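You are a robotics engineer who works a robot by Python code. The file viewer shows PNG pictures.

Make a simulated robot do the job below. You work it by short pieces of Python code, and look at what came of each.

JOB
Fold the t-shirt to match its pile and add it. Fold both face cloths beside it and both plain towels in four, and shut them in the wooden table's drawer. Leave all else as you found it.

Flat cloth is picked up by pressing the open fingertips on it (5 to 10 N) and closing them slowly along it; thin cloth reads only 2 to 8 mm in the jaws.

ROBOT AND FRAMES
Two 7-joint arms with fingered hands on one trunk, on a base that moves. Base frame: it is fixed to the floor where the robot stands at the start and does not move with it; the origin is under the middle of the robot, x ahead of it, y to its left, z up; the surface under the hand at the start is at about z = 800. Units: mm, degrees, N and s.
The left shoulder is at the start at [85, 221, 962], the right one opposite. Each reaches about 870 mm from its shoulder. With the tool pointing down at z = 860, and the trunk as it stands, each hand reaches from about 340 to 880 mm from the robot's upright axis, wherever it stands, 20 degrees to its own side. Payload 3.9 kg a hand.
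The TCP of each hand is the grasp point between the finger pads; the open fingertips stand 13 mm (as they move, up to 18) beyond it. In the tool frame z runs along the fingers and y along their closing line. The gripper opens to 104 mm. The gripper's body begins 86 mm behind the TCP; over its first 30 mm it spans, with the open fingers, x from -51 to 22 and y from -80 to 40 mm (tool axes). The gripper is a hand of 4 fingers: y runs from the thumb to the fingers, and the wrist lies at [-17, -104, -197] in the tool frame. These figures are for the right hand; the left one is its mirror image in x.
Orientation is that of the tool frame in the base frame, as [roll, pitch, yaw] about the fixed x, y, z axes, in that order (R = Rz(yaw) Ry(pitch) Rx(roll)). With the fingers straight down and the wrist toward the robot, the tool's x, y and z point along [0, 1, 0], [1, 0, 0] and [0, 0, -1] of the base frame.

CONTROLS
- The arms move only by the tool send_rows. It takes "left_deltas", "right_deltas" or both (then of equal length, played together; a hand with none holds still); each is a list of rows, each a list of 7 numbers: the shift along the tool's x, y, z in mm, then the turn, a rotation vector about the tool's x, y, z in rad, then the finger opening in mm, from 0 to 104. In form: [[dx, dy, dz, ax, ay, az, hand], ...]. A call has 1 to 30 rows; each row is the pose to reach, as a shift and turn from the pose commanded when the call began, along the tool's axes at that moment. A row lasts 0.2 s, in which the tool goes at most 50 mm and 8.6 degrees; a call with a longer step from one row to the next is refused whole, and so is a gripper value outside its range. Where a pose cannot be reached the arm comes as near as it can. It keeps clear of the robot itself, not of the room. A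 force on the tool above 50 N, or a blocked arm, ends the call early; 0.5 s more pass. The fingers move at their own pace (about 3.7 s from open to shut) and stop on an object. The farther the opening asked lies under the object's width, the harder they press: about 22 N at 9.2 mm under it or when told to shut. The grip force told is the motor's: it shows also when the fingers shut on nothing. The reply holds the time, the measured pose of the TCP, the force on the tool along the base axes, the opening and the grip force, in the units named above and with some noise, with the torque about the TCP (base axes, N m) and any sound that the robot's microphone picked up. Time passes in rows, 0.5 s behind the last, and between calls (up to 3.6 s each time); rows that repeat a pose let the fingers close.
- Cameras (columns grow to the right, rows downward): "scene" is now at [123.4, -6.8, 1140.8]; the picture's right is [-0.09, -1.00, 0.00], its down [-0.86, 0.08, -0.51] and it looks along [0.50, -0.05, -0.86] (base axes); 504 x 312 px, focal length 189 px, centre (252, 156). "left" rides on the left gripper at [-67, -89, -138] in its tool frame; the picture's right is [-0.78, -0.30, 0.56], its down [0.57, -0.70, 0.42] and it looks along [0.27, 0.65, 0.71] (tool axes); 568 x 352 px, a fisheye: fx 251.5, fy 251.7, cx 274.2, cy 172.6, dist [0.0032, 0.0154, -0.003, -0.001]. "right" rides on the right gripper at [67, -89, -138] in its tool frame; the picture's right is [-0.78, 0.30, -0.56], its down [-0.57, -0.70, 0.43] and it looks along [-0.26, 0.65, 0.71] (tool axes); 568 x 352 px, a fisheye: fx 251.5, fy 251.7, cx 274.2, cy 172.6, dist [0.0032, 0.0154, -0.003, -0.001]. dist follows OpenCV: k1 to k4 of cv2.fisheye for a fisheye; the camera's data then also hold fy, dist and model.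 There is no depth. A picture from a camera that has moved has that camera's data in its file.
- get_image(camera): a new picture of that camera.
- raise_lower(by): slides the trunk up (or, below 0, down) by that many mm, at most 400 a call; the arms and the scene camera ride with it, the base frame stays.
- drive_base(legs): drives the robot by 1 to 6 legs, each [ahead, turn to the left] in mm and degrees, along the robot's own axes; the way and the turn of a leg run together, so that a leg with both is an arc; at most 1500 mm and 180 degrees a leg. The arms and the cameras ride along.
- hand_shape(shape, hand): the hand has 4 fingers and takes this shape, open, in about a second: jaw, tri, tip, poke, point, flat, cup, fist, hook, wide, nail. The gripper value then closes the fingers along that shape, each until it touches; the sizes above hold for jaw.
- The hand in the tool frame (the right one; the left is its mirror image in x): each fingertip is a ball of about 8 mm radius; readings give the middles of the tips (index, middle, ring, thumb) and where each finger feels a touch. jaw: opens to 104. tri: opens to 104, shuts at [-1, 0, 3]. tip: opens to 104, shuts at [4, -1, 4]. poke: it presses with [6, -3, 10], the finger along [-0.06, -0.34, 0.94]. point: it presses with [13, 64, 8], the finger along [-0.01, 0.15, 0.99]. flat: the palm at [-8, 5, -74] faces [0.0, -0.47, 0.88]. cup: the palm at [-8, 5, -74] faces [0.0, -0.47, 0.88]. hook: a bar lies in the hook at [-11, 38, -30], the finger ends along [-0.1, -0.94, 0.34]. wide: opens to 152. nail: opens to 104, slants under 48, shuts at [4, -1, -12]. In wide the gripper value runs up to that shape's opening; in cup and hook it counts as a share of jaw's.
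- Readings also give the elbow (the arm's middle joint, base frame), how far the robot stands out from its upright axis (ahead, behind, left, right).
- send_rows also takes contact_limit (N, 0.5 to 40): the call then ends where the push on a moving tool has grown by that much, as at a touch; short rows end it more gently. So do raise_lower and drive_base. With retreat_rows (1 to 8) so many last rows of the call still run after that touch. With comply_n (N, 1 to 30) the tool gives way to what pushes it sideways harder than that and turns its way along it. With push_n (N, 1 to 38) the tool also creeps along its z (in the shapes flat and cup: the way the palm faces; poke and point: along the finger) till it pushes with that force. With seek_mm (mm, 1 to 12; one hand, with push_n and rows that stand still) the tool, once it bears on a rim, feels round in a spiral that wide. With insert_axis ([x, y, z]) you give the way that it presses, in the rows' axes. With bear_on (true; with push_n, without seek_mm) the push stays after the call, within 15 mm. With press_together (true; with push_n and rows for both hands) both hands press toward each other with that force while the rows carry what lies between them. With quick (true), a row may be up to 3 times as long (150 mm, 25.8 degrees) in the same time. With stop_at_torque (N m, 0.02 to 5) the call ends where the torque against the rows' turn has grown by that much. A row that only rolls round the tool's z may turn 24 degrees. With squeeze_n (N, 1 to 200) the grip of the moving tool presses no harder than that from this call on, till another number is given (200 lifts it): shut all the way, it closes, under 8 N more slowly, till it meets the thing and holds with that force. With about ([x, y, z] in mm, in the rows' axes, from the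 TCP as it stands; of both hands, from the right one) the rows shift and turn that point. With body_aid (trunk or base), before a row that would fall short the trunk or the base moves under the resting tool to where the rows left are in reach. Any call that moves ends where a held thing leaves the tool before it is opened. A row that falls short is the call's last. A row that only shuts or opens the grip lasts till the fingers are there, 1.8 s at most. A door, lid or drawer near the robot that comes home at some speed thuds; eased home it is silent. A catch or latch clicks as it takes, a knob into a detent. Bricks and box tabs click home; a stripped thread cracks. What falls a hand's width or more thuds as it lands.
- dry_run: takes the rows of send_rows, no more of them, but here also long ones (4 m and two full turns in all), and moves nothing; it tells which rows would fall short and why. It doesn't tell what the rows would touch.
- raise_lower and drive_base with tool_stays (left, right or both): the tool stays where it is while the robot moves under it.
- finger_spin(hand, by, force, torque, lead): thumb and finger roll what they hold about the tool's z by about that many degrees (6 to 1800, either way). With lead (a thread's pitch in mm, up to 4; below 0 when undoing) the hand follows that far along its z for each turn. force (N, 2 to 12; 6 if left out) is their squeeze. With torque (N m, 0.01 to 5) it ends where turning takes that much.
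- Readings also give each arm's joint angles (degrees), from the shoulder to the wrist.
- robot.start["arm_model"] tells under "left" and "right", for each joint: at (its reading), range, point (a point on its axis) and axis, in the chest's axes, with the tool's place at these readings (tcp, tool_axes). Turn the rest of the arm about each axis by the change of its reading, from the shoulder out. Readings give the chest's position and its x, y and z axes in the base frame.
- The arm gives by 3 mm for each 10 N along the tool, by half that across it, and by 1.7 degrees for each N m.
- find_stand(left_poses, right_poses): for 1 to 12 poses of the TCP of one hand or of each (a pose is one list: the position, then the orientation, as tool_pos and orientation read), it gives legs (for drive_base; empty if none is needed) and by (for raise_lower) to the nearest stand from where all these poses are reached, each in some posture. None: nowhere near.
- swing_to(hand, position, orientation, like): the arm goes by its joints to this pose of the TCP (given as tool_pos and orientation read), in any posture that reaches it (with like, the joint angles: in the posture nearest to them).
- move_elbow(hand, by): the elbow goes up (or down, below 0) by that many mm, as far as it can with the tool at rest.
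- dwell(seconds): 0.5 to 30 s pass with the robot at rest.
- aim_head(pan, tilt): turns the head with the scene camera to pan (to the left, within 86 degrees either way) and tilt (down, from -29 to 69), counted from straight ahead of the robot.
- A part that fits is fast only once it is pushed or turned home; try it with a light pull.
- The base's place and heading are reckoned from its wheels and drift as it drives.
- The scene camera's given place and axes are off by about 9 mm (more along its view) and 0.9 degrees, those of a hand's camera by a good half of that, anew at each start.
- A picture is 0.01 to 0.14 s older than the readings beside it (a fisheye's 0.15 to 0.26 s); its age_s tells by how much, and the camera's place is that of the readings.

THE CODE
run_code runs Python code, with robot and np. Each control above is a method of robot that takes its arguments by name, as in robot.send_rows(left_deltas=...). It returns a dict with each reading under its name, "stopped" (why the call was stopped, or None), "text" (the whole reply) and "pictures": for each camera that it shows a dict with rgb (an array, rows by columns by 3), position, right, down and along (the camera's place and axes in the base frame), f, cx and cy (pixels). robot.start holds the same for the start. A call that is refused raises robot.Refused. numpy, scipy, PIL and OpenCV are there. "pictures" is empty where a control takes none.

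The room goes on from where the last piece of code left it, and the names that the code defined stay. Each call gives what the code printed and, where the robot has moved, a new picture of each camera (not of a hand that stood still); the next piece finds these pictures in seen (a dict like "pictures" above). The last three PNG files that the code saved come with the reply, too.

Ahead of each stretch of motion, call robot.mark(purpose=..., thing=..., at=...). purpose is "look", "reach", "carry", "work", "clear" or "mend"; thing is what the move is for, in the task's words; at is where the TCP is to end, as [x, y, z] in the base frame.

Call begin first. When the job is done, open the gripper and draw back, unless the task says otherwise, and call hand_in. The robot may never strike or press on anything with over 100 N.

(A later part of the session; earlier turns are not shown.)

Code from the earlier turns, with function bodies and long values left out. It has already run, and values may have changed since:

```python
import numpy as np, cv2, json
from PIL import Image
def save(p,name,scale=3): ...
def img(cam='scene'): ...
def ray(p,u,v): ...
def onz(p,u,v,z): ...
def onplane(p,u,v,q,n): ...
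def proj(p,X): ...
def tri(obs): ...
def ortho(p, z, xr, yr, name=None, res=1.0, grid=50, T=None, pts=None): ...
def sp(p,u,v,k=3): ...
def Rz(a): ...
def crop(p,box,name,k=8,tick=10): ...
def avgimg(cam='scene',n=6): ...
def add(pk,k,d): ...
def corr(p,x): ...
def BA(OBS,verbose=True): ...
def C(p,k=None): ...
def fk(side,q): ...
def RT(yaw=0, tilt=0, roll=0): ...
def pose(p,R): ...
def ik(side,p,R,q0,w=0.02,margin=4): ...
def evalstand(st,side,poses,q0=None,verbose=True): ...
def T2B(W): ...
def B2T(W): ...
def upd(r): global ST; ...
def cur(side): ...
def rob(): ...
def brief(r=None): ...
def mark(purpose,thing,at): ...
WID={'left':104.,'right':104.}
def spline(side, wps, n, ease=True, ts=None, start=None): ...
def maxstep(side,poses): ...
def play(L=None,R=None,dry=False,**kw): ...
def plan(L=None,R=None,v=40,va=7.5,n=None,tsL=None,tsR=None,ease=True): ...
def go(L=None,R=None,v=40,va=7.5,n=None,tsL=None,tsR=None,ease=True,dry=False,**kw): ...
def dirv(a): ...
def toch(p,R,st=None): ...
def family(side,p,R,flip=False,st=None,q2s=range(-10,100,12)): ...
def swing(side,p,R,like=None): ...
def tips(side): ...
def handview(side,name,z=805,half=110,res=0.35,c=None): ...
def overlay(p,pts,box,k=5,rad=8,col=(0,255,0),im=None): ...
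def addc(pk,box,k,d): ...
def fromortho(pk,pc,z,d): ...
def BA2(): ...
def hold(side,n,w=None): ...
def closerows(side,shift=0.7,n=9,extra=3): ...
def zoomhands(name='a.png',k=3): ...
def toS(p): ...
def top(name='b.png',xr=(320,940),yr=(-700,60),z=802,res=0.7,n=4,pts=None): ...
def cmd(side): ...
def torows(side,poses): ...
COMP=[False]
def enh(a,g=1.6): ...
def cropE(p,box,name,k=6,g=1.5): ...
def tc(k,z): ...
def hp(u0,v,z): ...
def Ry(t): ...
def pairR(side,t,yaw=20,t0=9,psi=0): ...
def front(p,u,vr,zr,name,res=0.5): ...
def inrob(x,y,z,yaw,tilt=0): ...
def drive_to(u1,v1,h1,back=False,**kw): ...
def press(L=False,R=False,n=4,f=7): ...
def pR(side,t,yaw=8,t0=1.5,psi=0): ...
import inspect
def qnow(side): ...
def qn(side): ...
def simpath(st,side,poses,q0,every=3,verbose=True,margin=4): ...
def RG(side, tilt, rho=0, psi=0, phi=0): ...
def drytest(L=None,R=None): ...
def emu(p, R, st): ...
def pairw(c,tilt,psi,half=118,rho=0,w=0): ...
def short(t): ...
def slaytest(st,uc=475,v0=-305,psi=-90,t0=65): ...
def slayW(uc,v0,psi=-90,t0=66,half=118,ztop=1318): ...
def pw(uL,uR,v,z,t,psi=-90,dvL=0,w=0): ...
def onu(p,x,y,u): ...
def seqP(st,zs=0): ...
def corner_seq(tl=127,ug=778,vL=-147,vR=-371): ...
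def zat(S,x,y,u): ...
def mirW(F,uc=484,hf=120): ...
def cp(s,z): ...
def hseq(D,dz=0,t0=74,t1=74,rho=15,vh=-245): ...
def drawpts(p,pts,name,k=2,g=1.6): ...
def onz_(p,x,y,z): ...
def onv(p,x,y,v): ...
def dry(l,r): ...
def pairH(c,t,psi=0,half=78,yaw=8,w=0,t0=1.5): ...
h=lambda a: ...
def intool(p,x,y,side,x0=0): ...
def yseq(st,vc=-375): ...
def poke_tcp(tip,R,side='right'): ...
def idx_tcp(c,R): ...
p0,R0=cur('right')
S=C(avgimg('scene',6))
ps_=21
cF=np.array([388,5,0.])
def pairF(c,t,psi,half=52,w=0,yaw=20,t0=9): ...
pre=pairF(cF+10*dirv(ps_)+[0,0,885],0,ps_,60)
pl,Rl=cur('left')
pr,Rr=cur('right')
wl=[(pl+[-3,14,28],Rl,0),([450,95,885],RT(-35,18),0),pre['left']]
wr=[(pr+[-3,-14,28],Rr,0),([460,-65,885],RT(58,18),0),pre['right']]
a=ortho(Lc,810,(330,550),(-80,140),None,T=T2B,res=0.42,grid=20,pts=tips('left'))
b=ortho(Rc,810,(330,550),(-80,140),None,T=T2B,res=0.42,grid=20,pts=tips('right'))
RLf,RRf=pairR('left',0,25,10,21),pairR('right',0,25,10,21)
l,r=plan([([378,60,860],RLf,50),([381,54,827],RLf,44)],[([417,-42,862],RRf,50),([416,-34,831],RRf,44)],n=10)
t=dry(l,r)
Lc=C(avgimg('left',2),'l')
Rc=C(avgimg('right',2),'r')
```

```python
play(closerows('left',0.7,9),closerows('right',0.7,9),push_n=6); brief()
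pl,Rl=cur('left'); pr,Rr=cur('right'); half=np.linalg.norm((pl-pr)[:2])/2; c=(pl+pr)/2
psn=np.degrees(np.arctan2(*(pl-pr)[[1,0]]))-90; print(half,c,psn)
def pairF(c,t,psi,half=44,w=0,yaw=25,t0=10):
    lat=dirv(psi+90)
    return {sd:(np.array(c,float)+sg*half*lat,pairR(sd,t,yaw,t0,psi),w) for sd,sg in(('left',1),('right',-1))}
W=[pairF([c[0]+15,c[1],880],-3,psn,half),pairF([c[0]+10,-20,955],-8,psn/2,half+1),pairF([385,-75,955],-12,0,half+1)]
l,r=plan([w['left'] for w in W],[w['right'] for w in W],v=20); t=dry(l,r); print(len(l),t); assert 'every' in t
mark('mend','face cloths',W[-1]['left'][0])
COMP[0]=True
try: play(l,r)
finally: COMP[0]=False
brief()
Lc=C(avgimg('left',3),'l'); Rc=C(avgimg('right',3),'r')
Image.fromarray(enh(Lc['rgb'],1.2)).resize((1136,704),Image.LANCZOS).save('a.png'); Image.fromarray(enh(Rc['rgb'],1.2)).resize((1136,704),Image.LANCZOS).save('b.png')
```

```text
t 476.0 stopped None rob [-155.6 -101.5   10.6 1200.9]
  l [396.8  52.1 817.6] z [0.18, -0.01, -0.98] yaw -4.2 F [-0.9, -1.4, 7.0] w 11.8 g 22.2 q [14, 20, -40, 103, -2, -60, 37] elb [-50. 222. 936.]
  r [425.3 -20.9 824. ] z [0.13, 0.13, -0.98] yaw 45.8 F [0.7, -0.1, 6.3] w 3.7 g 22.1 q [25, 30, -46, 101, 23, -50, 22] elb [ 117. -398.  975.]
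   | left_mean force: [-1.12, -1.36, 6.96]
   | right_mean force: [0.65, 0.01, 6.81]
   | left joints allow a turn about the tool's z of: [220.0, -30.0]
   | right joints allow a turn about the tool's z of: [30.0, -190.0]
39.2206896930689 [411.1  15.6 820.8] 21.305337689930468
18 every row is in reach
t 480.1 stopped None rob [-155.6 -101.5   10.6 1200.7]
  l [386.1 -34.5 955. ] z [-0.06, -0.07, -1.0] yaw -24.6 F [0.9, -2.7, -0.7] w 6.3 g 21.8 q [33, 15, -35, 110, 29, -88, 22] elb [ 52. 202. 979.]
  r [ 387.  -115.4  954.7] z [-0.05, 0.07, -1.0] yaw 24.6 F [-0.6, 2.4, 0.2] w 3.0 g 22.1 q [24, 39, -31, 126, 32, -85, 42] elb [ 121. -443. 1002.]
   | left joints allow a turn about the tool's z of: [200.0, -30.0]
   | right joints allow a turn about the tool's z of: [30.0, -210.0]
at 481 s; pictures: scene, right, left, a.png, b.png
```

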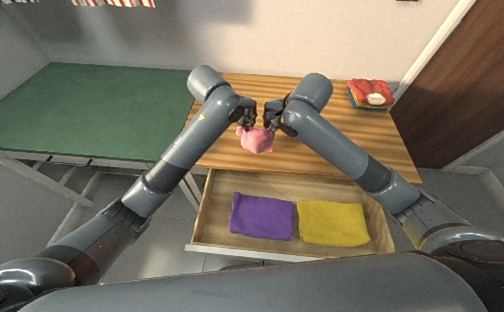

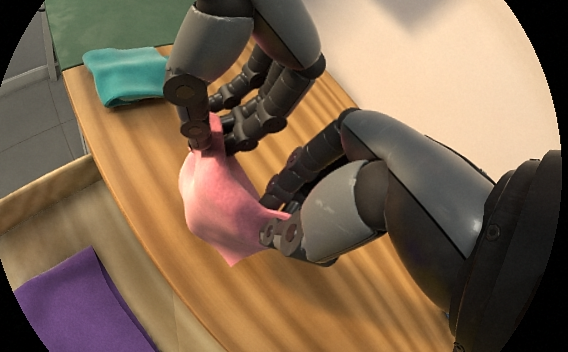

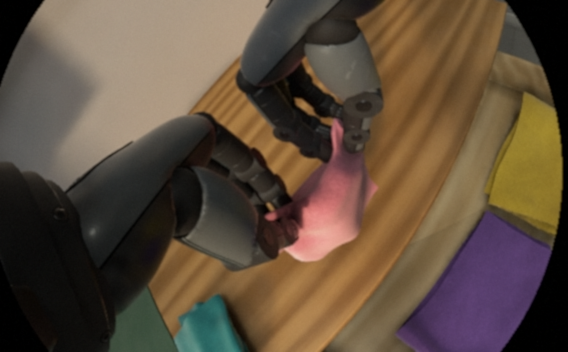

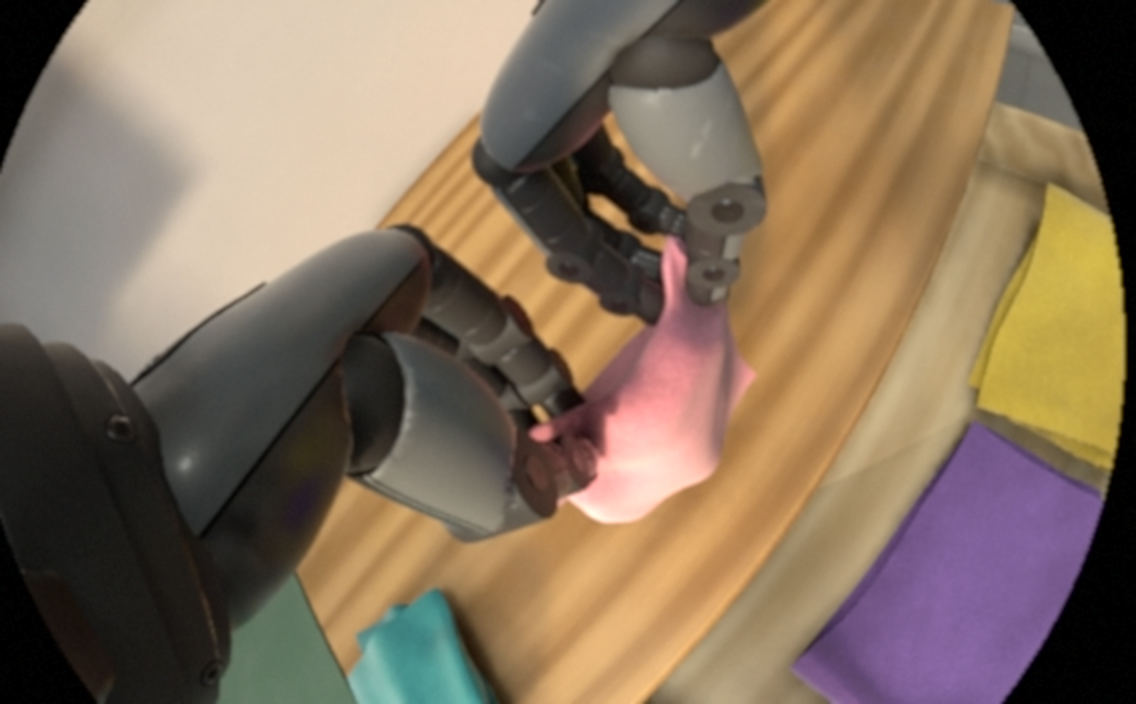

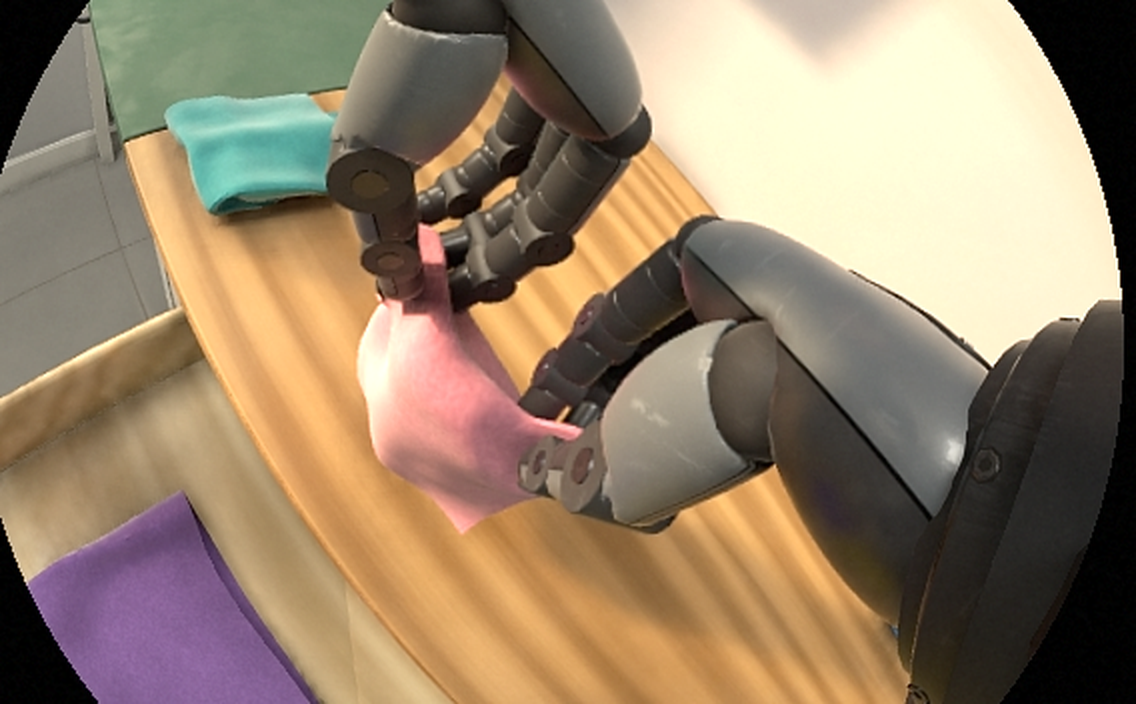

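```python
S=C(avgimg('scene',10)); cropE(S,(225,105,295,170),'a.png',14,1.1)
cropE(Lc,(260,100,400,270),'b.png',5,1.0); cropE(Rc,(165,100,310,280),'c.png',5,1.0)
```

```text
at 481 s; pictures: a.png, b.png, c.png
```

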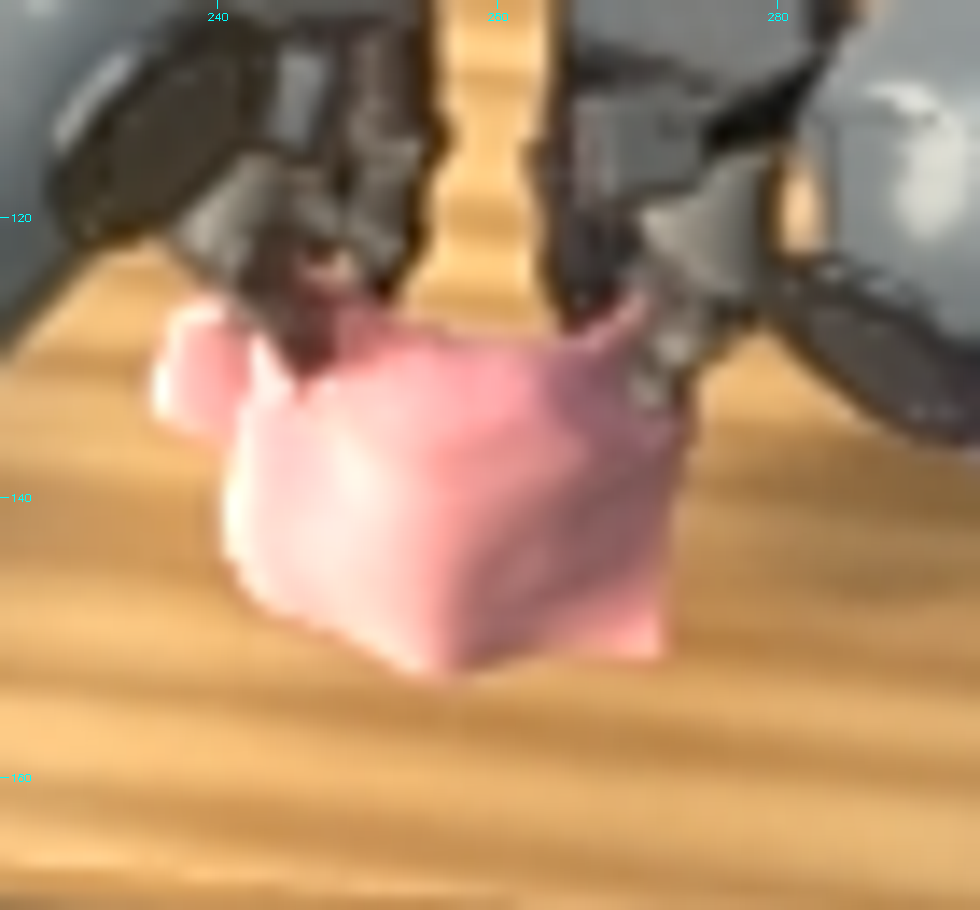

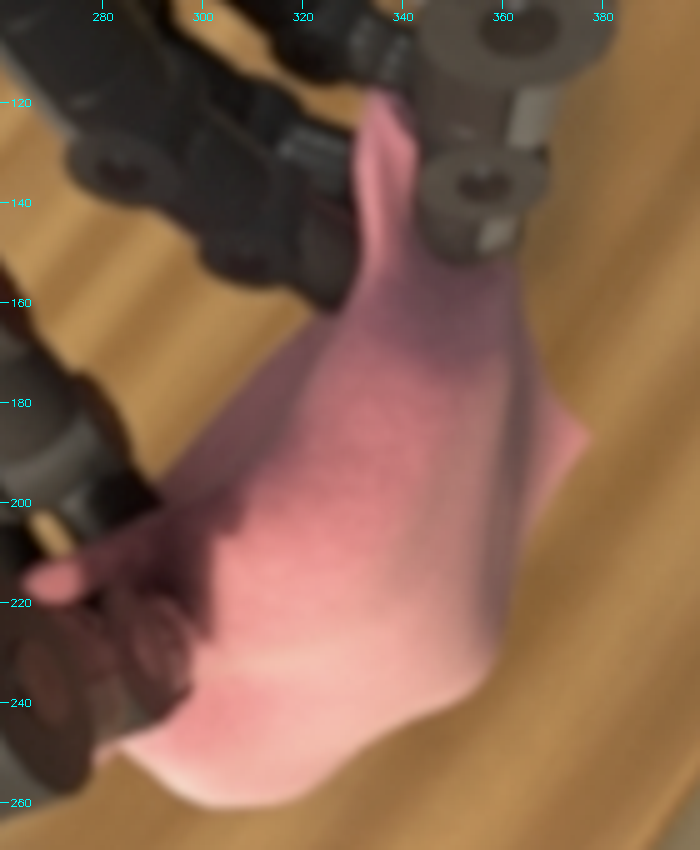

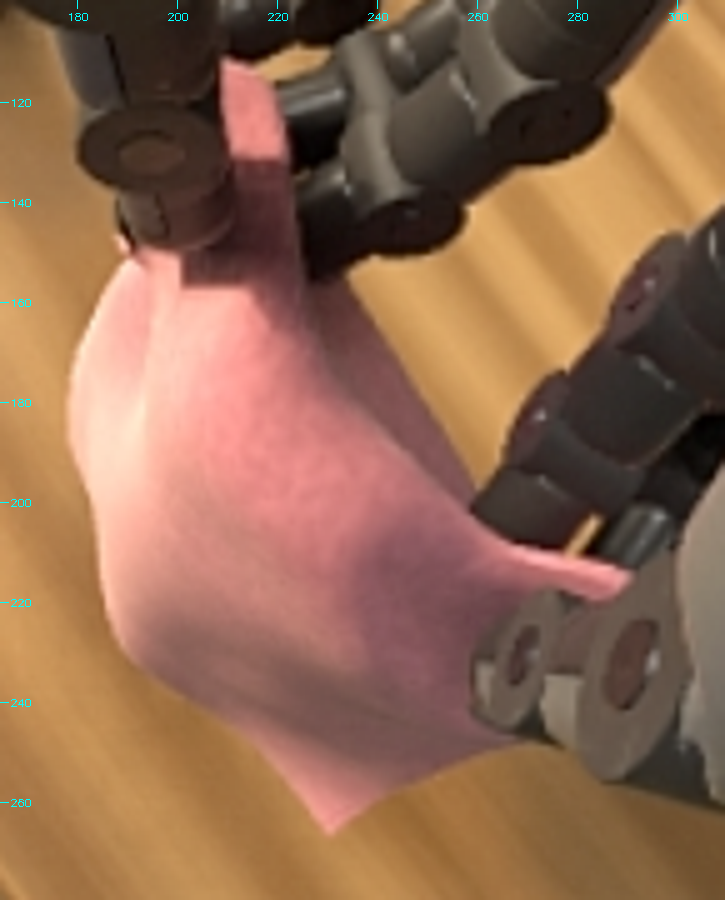

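```python
hf=39.5
W=[pairF([398,-77,922],-14,0,hf),pairF([445,-108,902],-18,0,hf),pairF([505,-116,866],-24,0,hf),pairF([570,-116,829],-30,0,hf)]
l,r=plan([w['left'] for w in W],[w['right'] for w in W],v=17); t=dry(l,r); print(len(l),t)
```

```text
20 left hand would fall short: row 16, 17, 18, 19, 20 (row 16: the arm is stretched; short by 12.0 mm and 1.0 degrees; no clear posture reaches the last
at 481 s; pictures: scene
```

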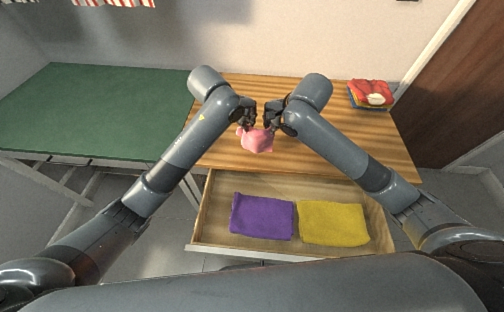

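```python
for ue,ve,te in ((530,-100,-22),(520,-95,-22),(515,-90,-20),(505,-90,-22)):
    W=[pairF([358,ve+38,928],-10,0,hf),pairF([400,ve+8,903],-14,0,hf),pairF([ue-62,ve,868],-18,0,hf),pairF([ue,ve,829],te,0,hf),pairF([ue+10,ve,842],te,0,hf+3)]
    l,r=plan([w['left'] for w in W],[w['right'] for w in W],v=17); print(ue,ve,te,len(l),dry(l,r))
```

```text
530 -100 -22 24 every row is in reach
520 -95 -22 24 every row is in reach
515 -90 -20 24 every row is in reach
505 -90 -22 23 every row is in reach
at 481 s; pictures: scene
```

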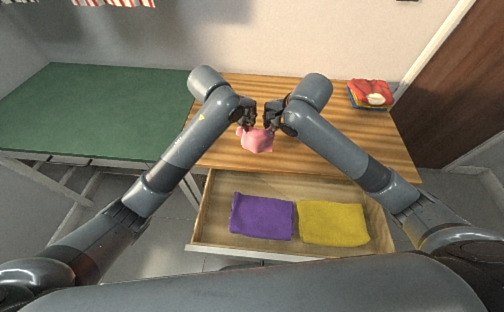

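```python
ue,ve,te=530,-100,-22
W=[pairF([358,ve+38,928],-10,0,hf),pairF([400,ve+8,903],-14,0,hf),pairF([ue-62,ve,868],-18,0,hf),pairF([ue,ve,829],te,0,hf)]
l,r=plan([w['left'] for w in W],[w['right'] for w in W],v=17)
mark('mend','face cloths',W[-1]['left'][0])
play(l,r); brief()
Lc=C(avgimg('left',3),'l'); Rc=C(avgimg('right',3),'r')
Image.fromarray(enh(Lc['rgb'],1.1)).resize((1136,704),Image.LANCZOS).save('a.png'); Image.fromarray(enh(Rc['rgb'],1.1)).resize((1136,704),Image.LANCZOS).save('b.png')
S=C(avgimg('scene',6)); ortho(S,810,(320,580),(-230,30),'c.png',T=T2B,res=0.4,grid=20)
```

```text
t 485.7 stopped None rob [-155.6 -101.5   10.6 1200.8]
  l [529.5 -59.6 830.8] z [-0.22, -0.07, -0.97] yaw -24.9 F [-1.2, -1.9, 2.8] w 5.5 g 21.9 q [65, 2, -46, 38, 55, -58, 7] elb [ 154.  109. 1091.]
  r [ 528.4 -139.8  830. ] z [-0.22, 0.08, -0.97] yaw 24.8 F [-0.7, 0.0, 3.3] w 3.0 g 21.7 q [39, 32, -35, 78, 46, -67, 22] elb [ 179. -383. 1025.]
   | left joints allow a turn about the tool's z of: [10.0, -20.0]
   | right joints allow a turn about the tool's z of: [30.0, -50.0]
at 486 s; pictures: scene, right, left, a.png, b.png, c.png
```

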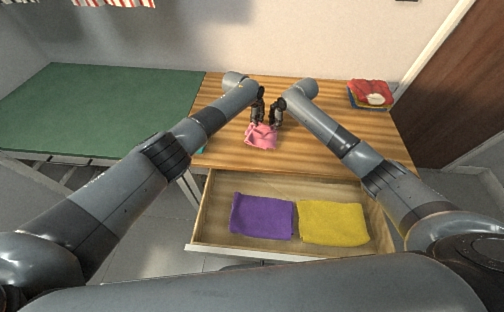

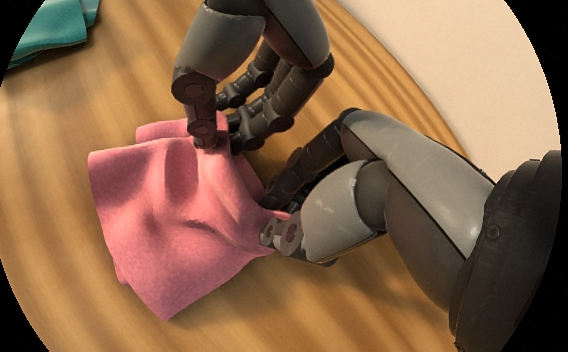

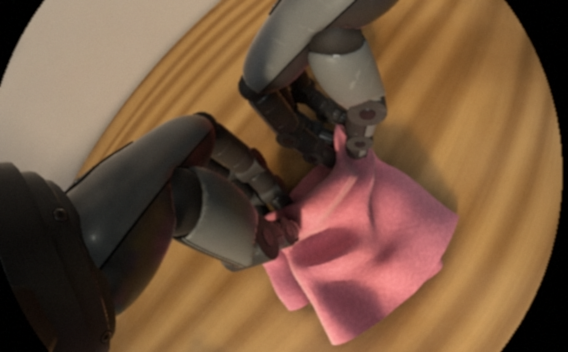

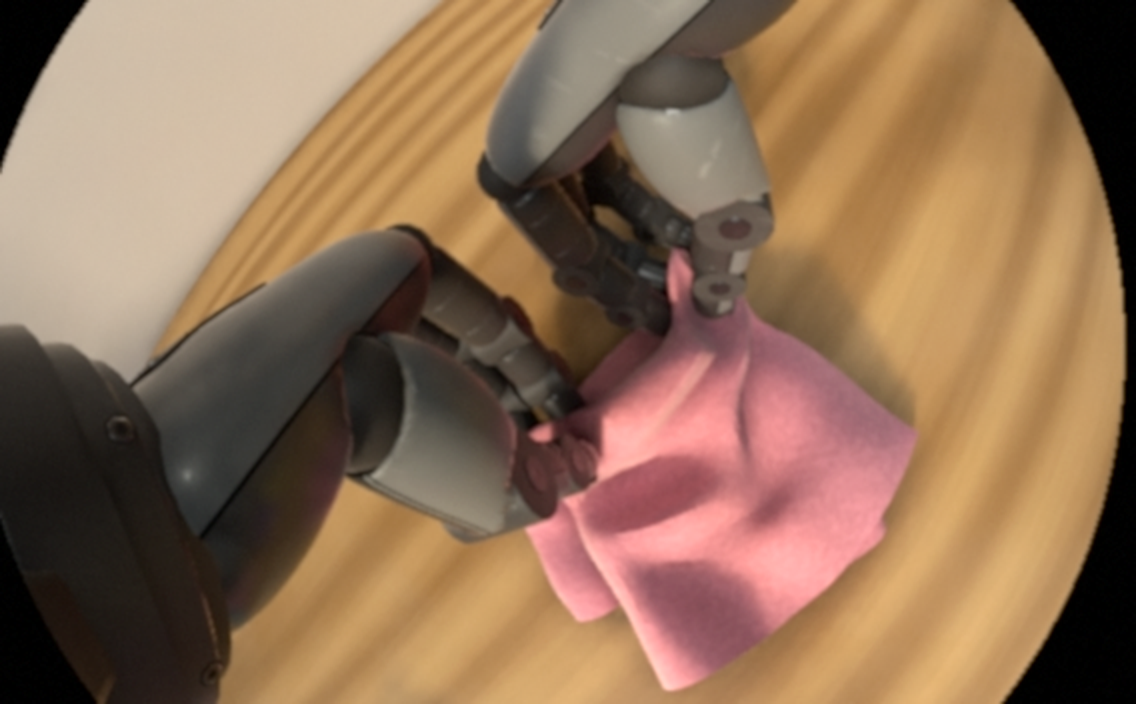

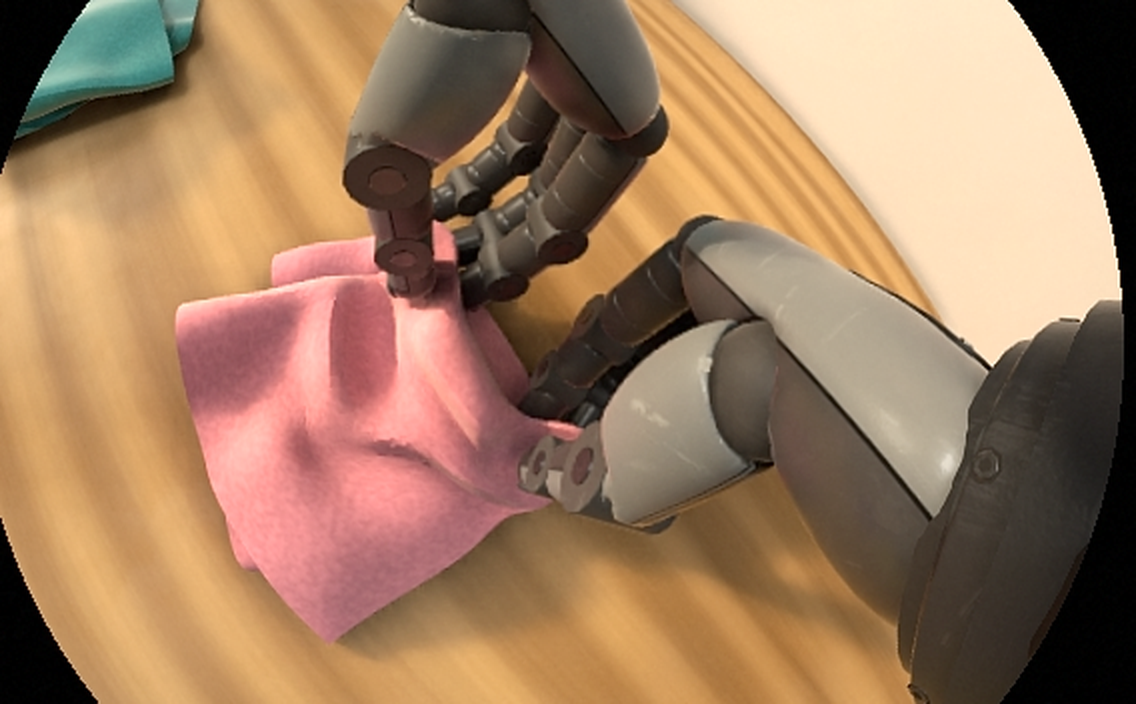

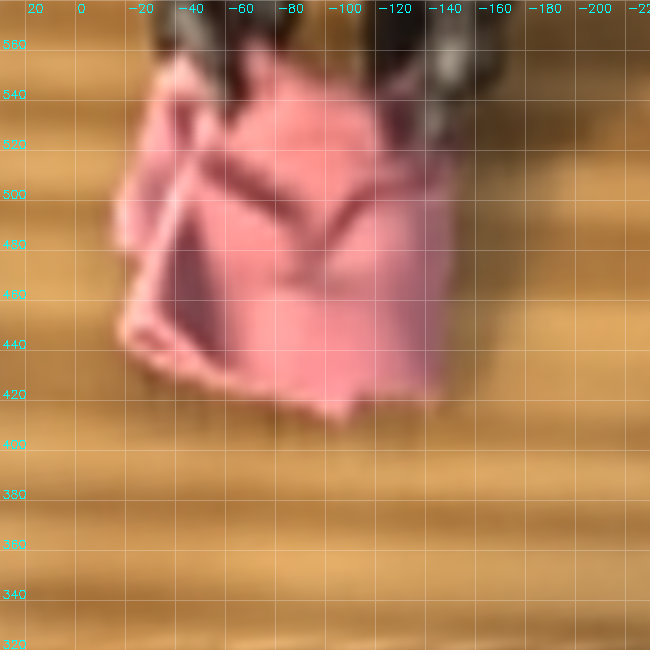

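```python
W=[pairF([533,ve,836],-20,0,hf+5,w=18),pairF([525,ve,862],-16,0,hf+14,w=26)]
l=spline('left',[w['left'] for w in W],8,False,[.55,1]); r=spline('right',[w['right'] for w in W],8,False,[.55,1])
l+=spline('left',[([455,-25,895],RT(-10,2),36)],7,start=l[-1]); r+=spline('right',[([470,-235,895],RT(45,15),40)],7,start=r[-1])
t=dry(l,r); print(t); assert 'every' in t
mark('mend','face cloths',(455,-25,895))
play(l,r); brief()
Lc=C(avgimg('left',3),'l'); Rc=C(avgimg('right',3),'r')
Image.fromarray(enh(Lc['rgb'],1.1)).resize((1136,704),Image.LANCZOS).save('a.png'); Image.fromarray(enh(Rc['rgb'],1.1)).resize((1136,704),Image.LANCZOS).save('b.png')
S=C(avgimg('scene',6)); a=ortho(S,810,(370,590),(-200,20),None,T=T2B,res=0.42,grid=20); b=ortho(Lc,810,(370,590),(-200,20),None,T=T2B,res=0.42,grid=20); Image.fromarray(np.hstack([a,b])).save('c.png')
```

```text
every row is in reach
t 489.2 stopped None rob [-155.6 -101.5   10.6 1201.6]
  l [456.2 -23.7 892.9] z [0.04, -0.01, -1.0] yaw -10.0 F [-0.3, 0.3, 0.1] w 35.9 g 0.1 q [41, 20, -49, 94, 20, -72, 42] elb [  78.  220. 1009.]
  r [ 471.4 -235.1  894.8] z [0.18, 0.18, -0.97] yaw 45.3 F [1.0, -0.6, -0.3] w 38.5 g 0.0 q [11, 54, -18, 112, 59, -46, -4] elb [  67. -518. 1032.]
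   | left joints allow a turn about the tool's z of: [110.0, -100.0]
   | right joints allow a turn about the tool's z of: [150.0, -180.0]
at 489 s; pictures: scene, right, left, a.png, b.png, c.png
```

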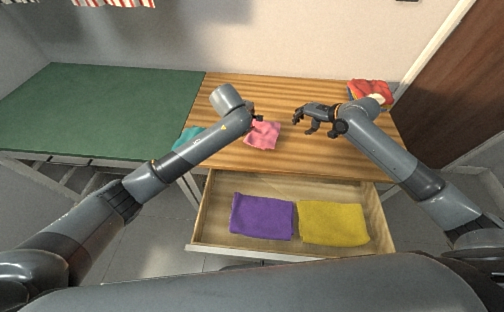

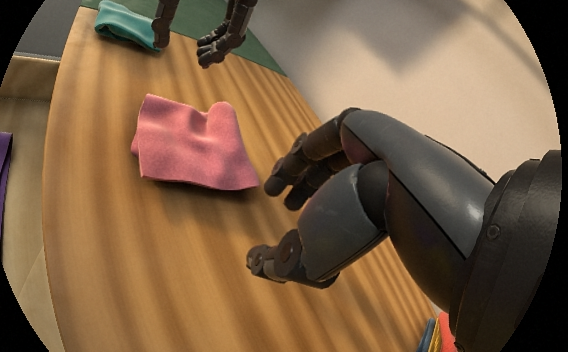

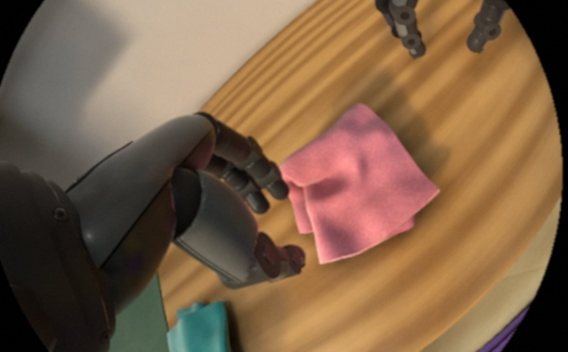

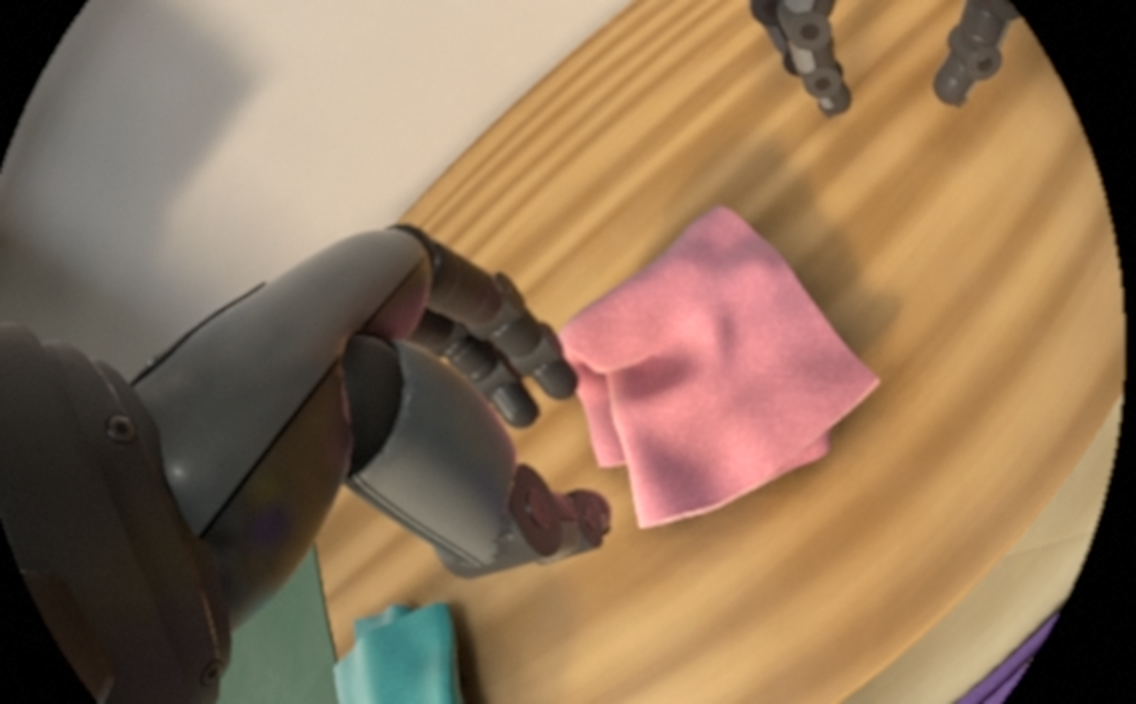

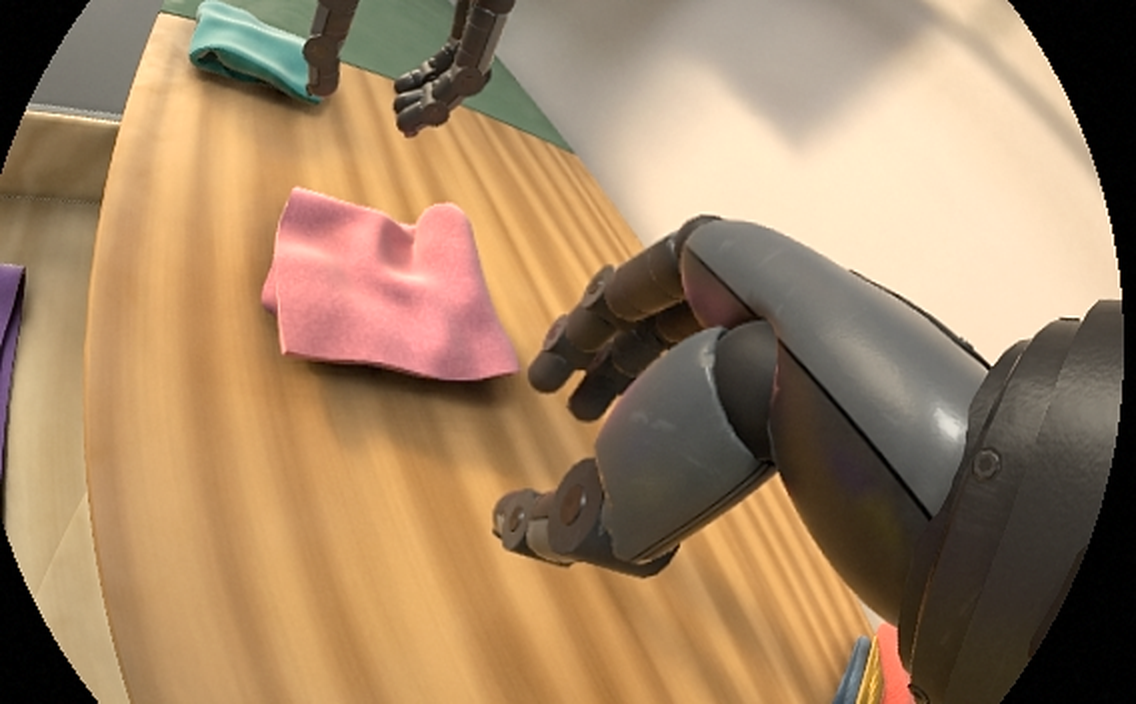

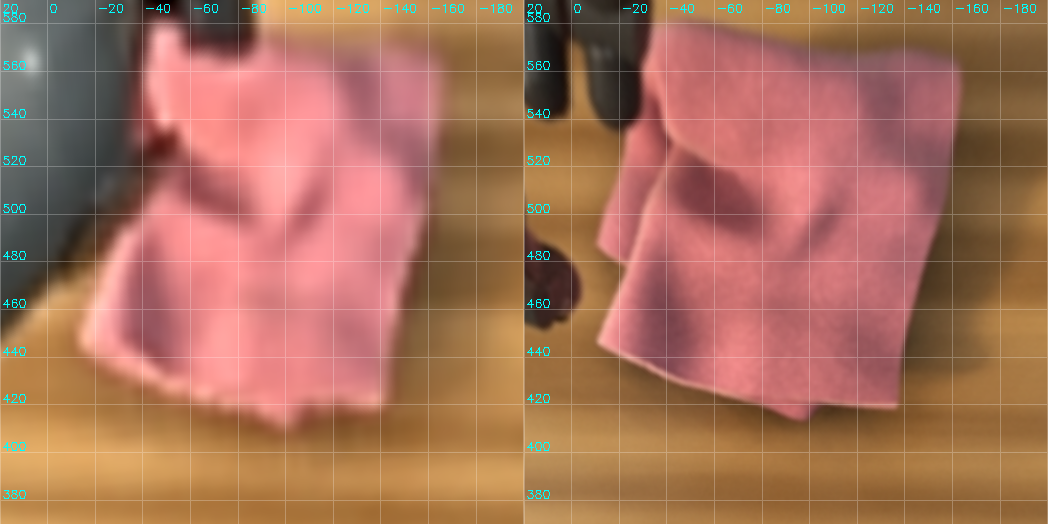

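```python
print(brief())
```

```text
t 489.2 stopped None rob [-155.6 -101.5   10.6 1201.6]
  l [456.2 -23.7 892.9] z [0.04, -0.01, -1.0] yaw -10.0 F [-0.3, 0.3, 0.1] w 35.9 g 0.1 q [41, 20, -49, 94, 20, -72, 42] elb [  78.  220. 1009.]
  r [ 471.4 -235.1  894.8] z [0.18, 0.18, -0.97] yaw 45.3 F [1.0, -0.6, -0.3] w 38.5 g 0.0 q [11, 54, -18, 112, 59, -46, -4] elb [  67. -518. 1032.]
   | left joints allow a turn about the tool's z of: [110.0, -100.0]
   | right joints allow a turn about the tool's z of: [150.0, -180.0]
None
at 489 s; pictures: none, as the robot has not moved
```

```python
p=top('a.png',xr=(0,800),yr=(-560,340),z=802,res=1.0,n=4)
Image.fromarray(enh(p['rgb'],1.2)).resize((1512,936),Image.LANCZOS).save('b.png')
```

```text
at 489 s; pictures: a.png, b.png
```

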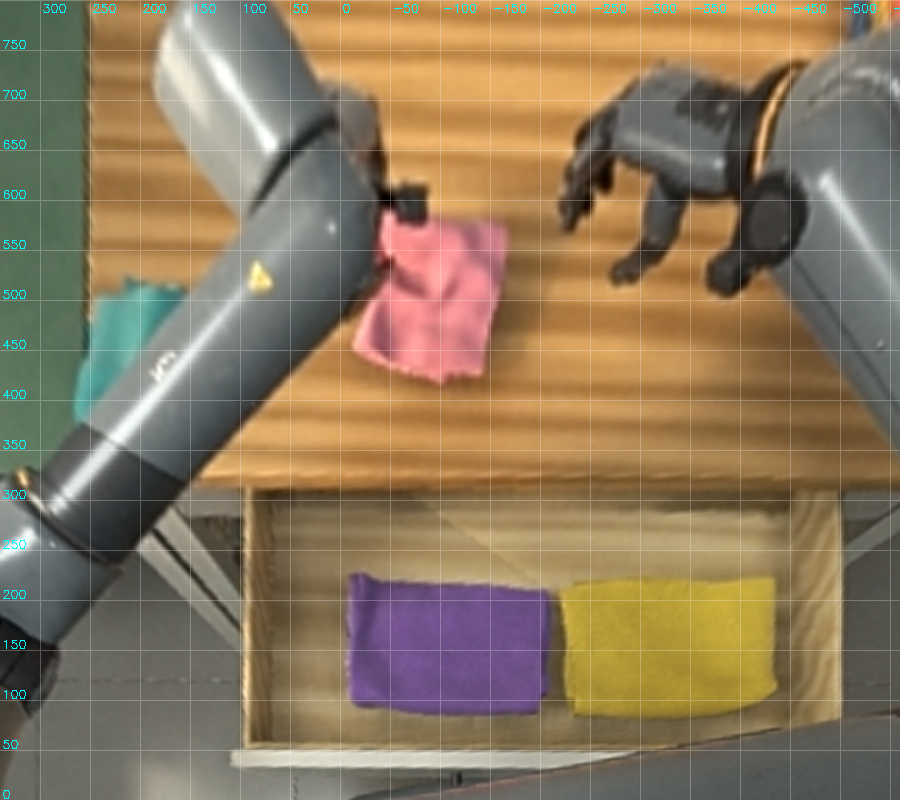

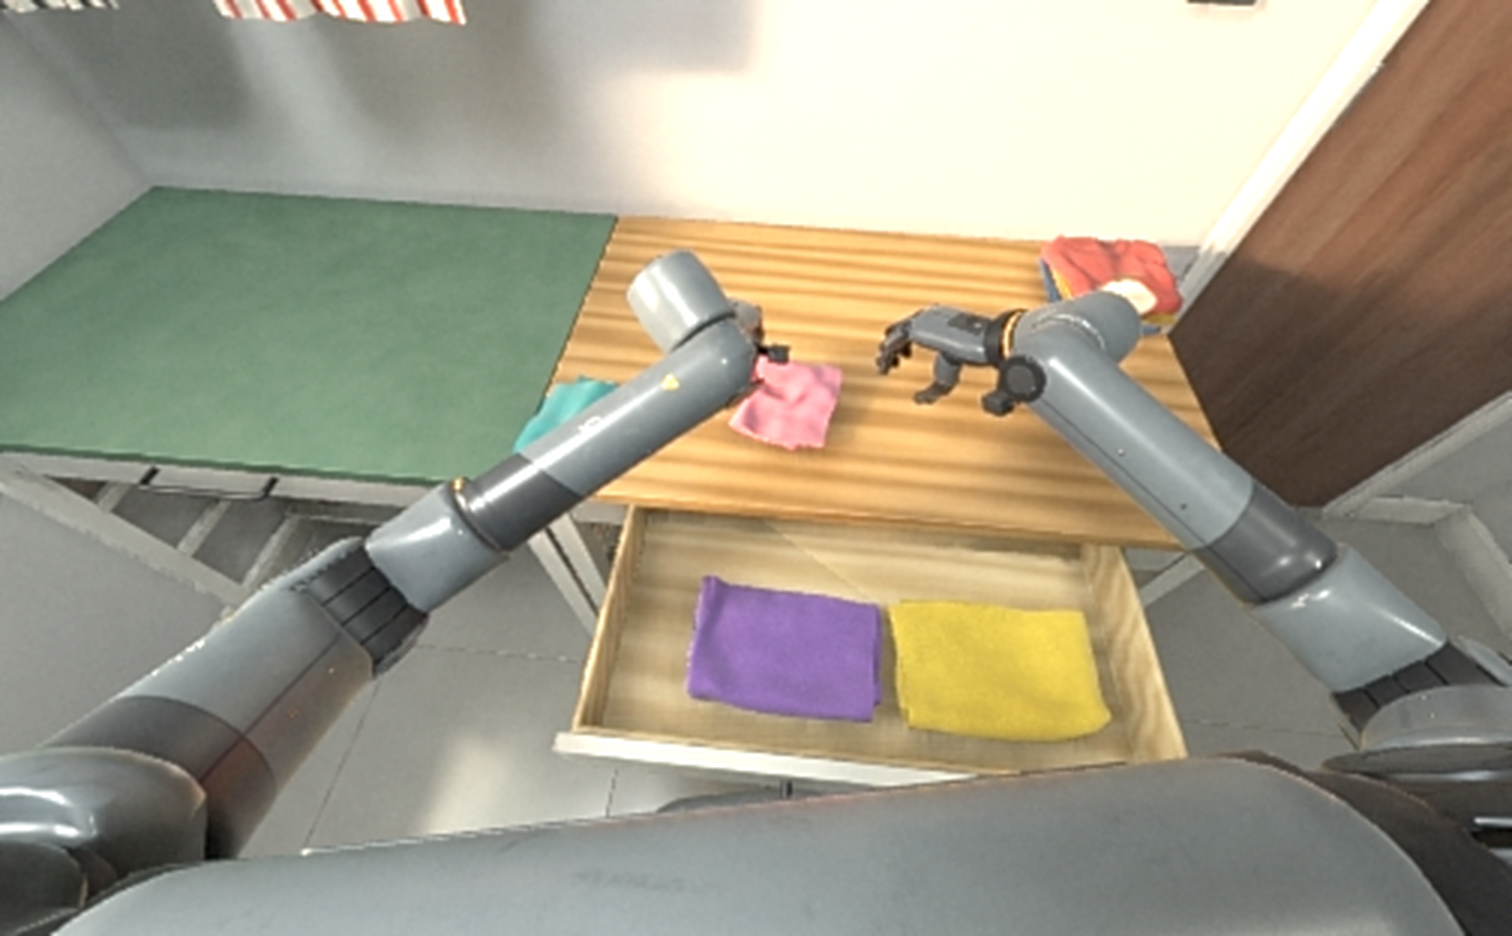

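```python
pl=C(avgimg('left',4),'l'); pr=C(avgimg('right',4),'r')
Image.fromarray(enh(pl['rgb'],1.2)).resize((1136,704),Image.LANCZOS).save('a.png')
Image.fromarray(enh(pr['rgb'],1.2)).resize((1136,704),Image.LANCZOS).save('b.png')
a=ortho(pl,808,(370,630),(-210,50),None,T=T2B,res=0.5); b=ortho(pr,808,(370,630),(-210,50),None,T=T2B,res=0.5)
Image.fromarray(np.hstack([a,b])).save('c.png')
```

```text
at 489 s; pictures: a.png, b.png, c.png
```

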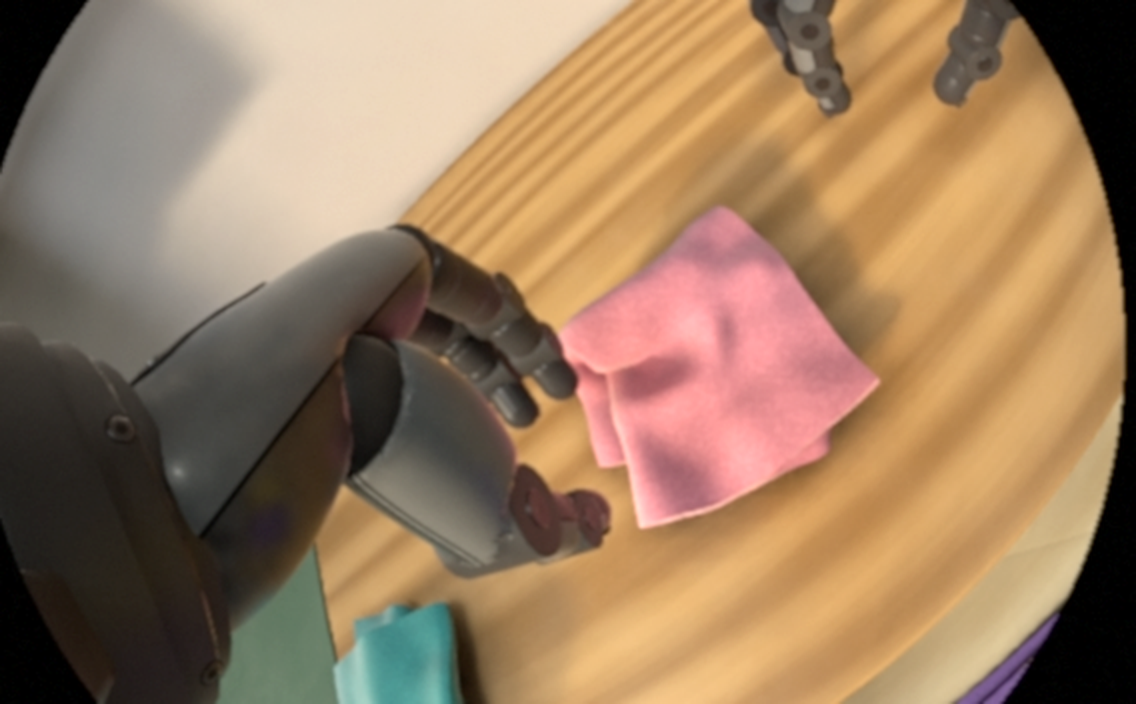

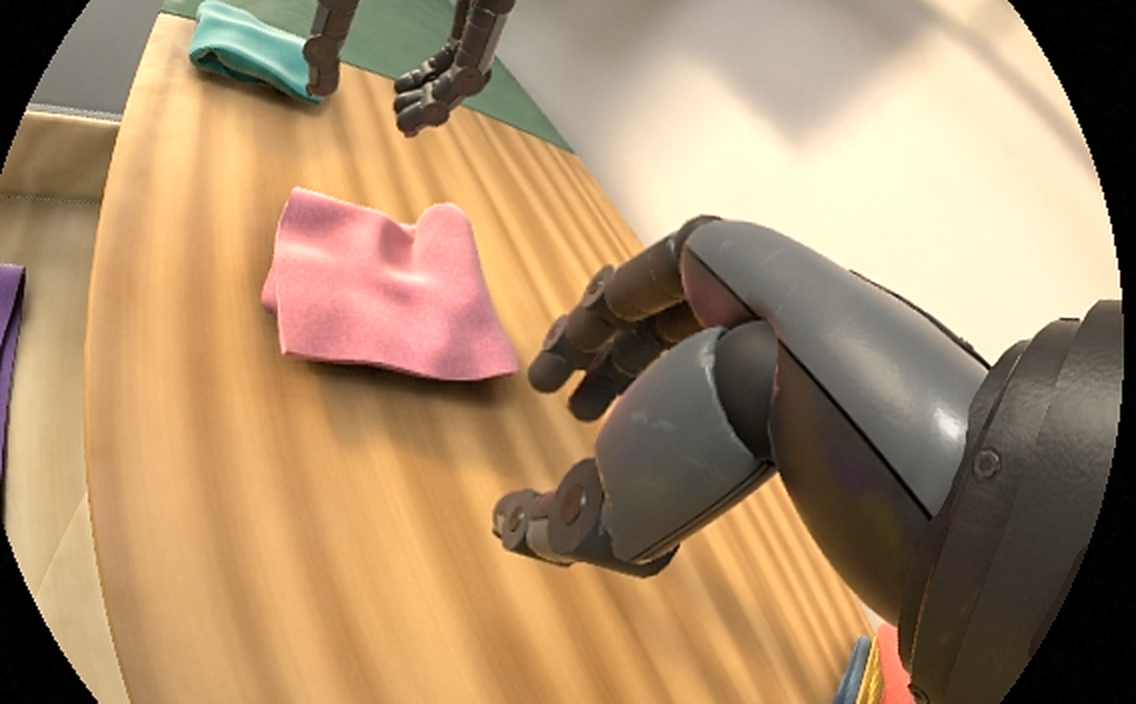

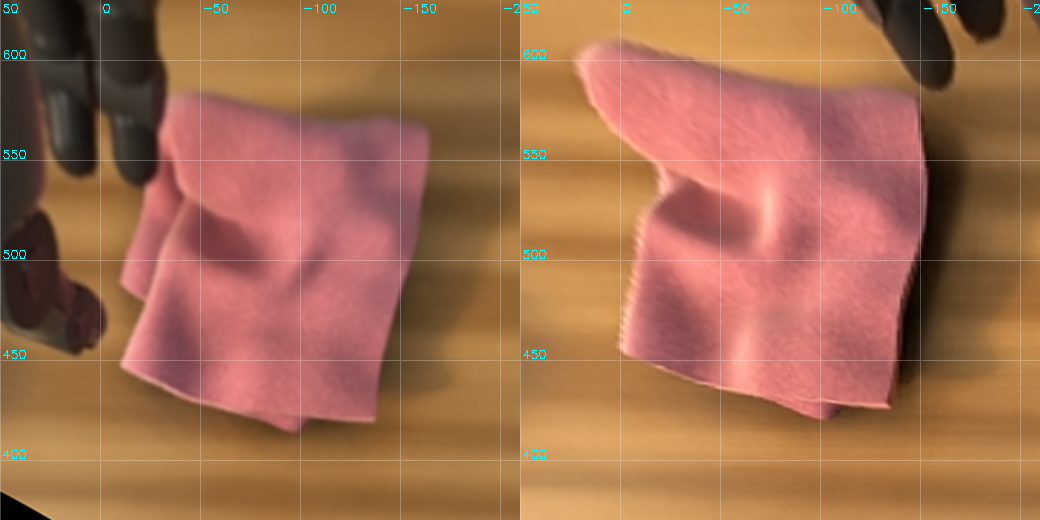

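```python
print(COMP,WID)
am=robot.start['arm_model']['left']
print([j['range'] for j in am['joints']] if 'joints' in am else am.keys())
P0=(441.5,-40.3,822)
l,_=plan(L=[(P0,RT(-18,0),36),((470,-40,950),RT(-18,12),0),((490,-30,1095),RT(-18,30),0),((430,-10,960),RT(-18,25),0),((310,20,830),RT(-18,15),0)])
print(len(l),dry(l,None))
simpath(rob(),'left',l,qn('left'),every=3)
for t in (45,55):
  for yaw in (0,-20,-35):
    for v in (-60,20,80):
        l,_=plan(L=[((270,v+20,860),RT(yaw,t),50),((305,v,802),RT(yaw,t),50)])
        w,mx,q=simpath(rob(),'left',l,qn('left'),verbose=False)
        print(t,yaw,v,round(w,1),q.round(),dry(l,None)[:90])
```

```text
[False] {'left': np.float64(36.0), 'right': np.float64(40.0)}
dict_keys(['at', 'range', 'point', 'axis', 'slides', 'tcp', 'tool_axes'])
29 every row is in reach
l 2 [445. -36. 838.] err 0.0 0.0 q [ 39.  19. -53.  90.  19. -65.  39.] elb [ 67. 217. 996.] wr [ 344.    7. 1032.]
l 5 [444. -40. 832.] err 0.0 0.0 q [ 38.  20. -54.  90.  20. -62.  37.] elb [ 64. 220. 995.] wr [ 342.   11. 1024.]
l 8 [464. -40. 918.] err 0.0 0.0 q [ 41.  22. -49.  97.  20. -65.  37.] elb [  76.  230. 1011.] wr [ 340.   18. 1094.]
l 11 [ 481.  -38. 1021.] err 0.0 0.0 q [ 45.  24. -44. 104.  19. -66.  37.] elb [  90.  239. 1030.] wr [ 330.   29. 1173.]
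l 14 [ 490.  -30. 1095.] err 0.0 0.0 q [ 46.  25. -40. 108.  16. -62.  38.] elb [  92.  247. 1037.] wr [ 316.   45. 1213.]
l 17 [ 459.  -18. 1019.] err 0.0 0.0 q [ 36.  28. -43. 112.  11. -59.  39.] elb [  49.  260. 1004.] wr [ 291.   54. 1147.]
l 20 [415.  -6. 937.] err 0.0 0.0 q [ 25.  30. -46. 115.   5. -55.  40.] elb [ -6. 273. 976.] wr [ 254.   64. 1076.]
l 23 [370.   6. 884.] err 0.0 0.0 q [ 17.  33. -48. 118.   2. -53.  40.] elb [-49. 283. 966.] wr [ 219.   73. 1034.]
l 26 [330.  15. 846.] err 0.0 0.0 q [ 10.  36. -50. 120.  -1. -52.  41.] elb [-85. 291. 963.] wr [ 187.   79. 1005.]
l 28 [310.  20. 830.] err 0.0 0.0 q [  7.  38. -51. 121.  -3. -51.  41.] elb [-103.  295.  963.] wr [171.  83. 993.]
45 0 -60 0.0 [  9.  26. -71.  95. -74. -58. 105.] every row is in reach
45 0 20 0.1 [ -2.  33. -56. 100. -81. -44. 109.] every row is in reach
45 0 80 0.1 [-14.  31. -38. 101. -93. -27. 116.] every row is in reach
45 -20 -60 0.2 [ -2.  29. -51.  97. -96. -20. 117.] every row is in reach
45 -20 20 0.0 [-21.  13. -32. 103. -36.   4.  36.] every row is in reach
45 -20 80 0.0 [-20.  23. -30. 106. -19.   5.  30.] every row is in reach
45 -35 -60 0.0 [ -9.  22. -45. 101. -24.   3.  33.] every row is in reach
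45 -35 20 0.0 [ -8.  35. -42. 105.  -6.   7.  25.] every row is in reach
45 -35 80 0.0 [ -6.  45. -41. 106.   7.  12.  21.] every row is in reach
55 0 -60 0.0 [ 10.  25. -72.  87. -87. -62. 118.] every row is in reach
55 0 20 0.1 [  0.  34. -58.  93. -97. -50. 125.] every row is in reach
55 0 80 0.2 [  -8.   37.  -45.   96. -107.  -40.  135.] every row is in reach
55 -20 -60 0.2 [   7.   34.  -61.   91. -109.  -36.  139.] every row is in reach
55 -20 20 0.1 [-24.   5. -27.  97. -34.  21.  27.] every row is in reach
55 -20 80 0.0 [-22.  16. -26.  99. -19.  21.  24.] every row is in reach
55 -35 -60 0.0 [-14.  14. -39.  94. -26.  20.  28.] every row is in reach
55 -35 20 0.0 [-11.  29. -39.  98.  -9.  22.  23.] every row is in reach
55 -35 80 0.0 [ -9.  39. -39.  98.   2.  27.  21.] every row is in reach
at 489 s; pictures: scene
```

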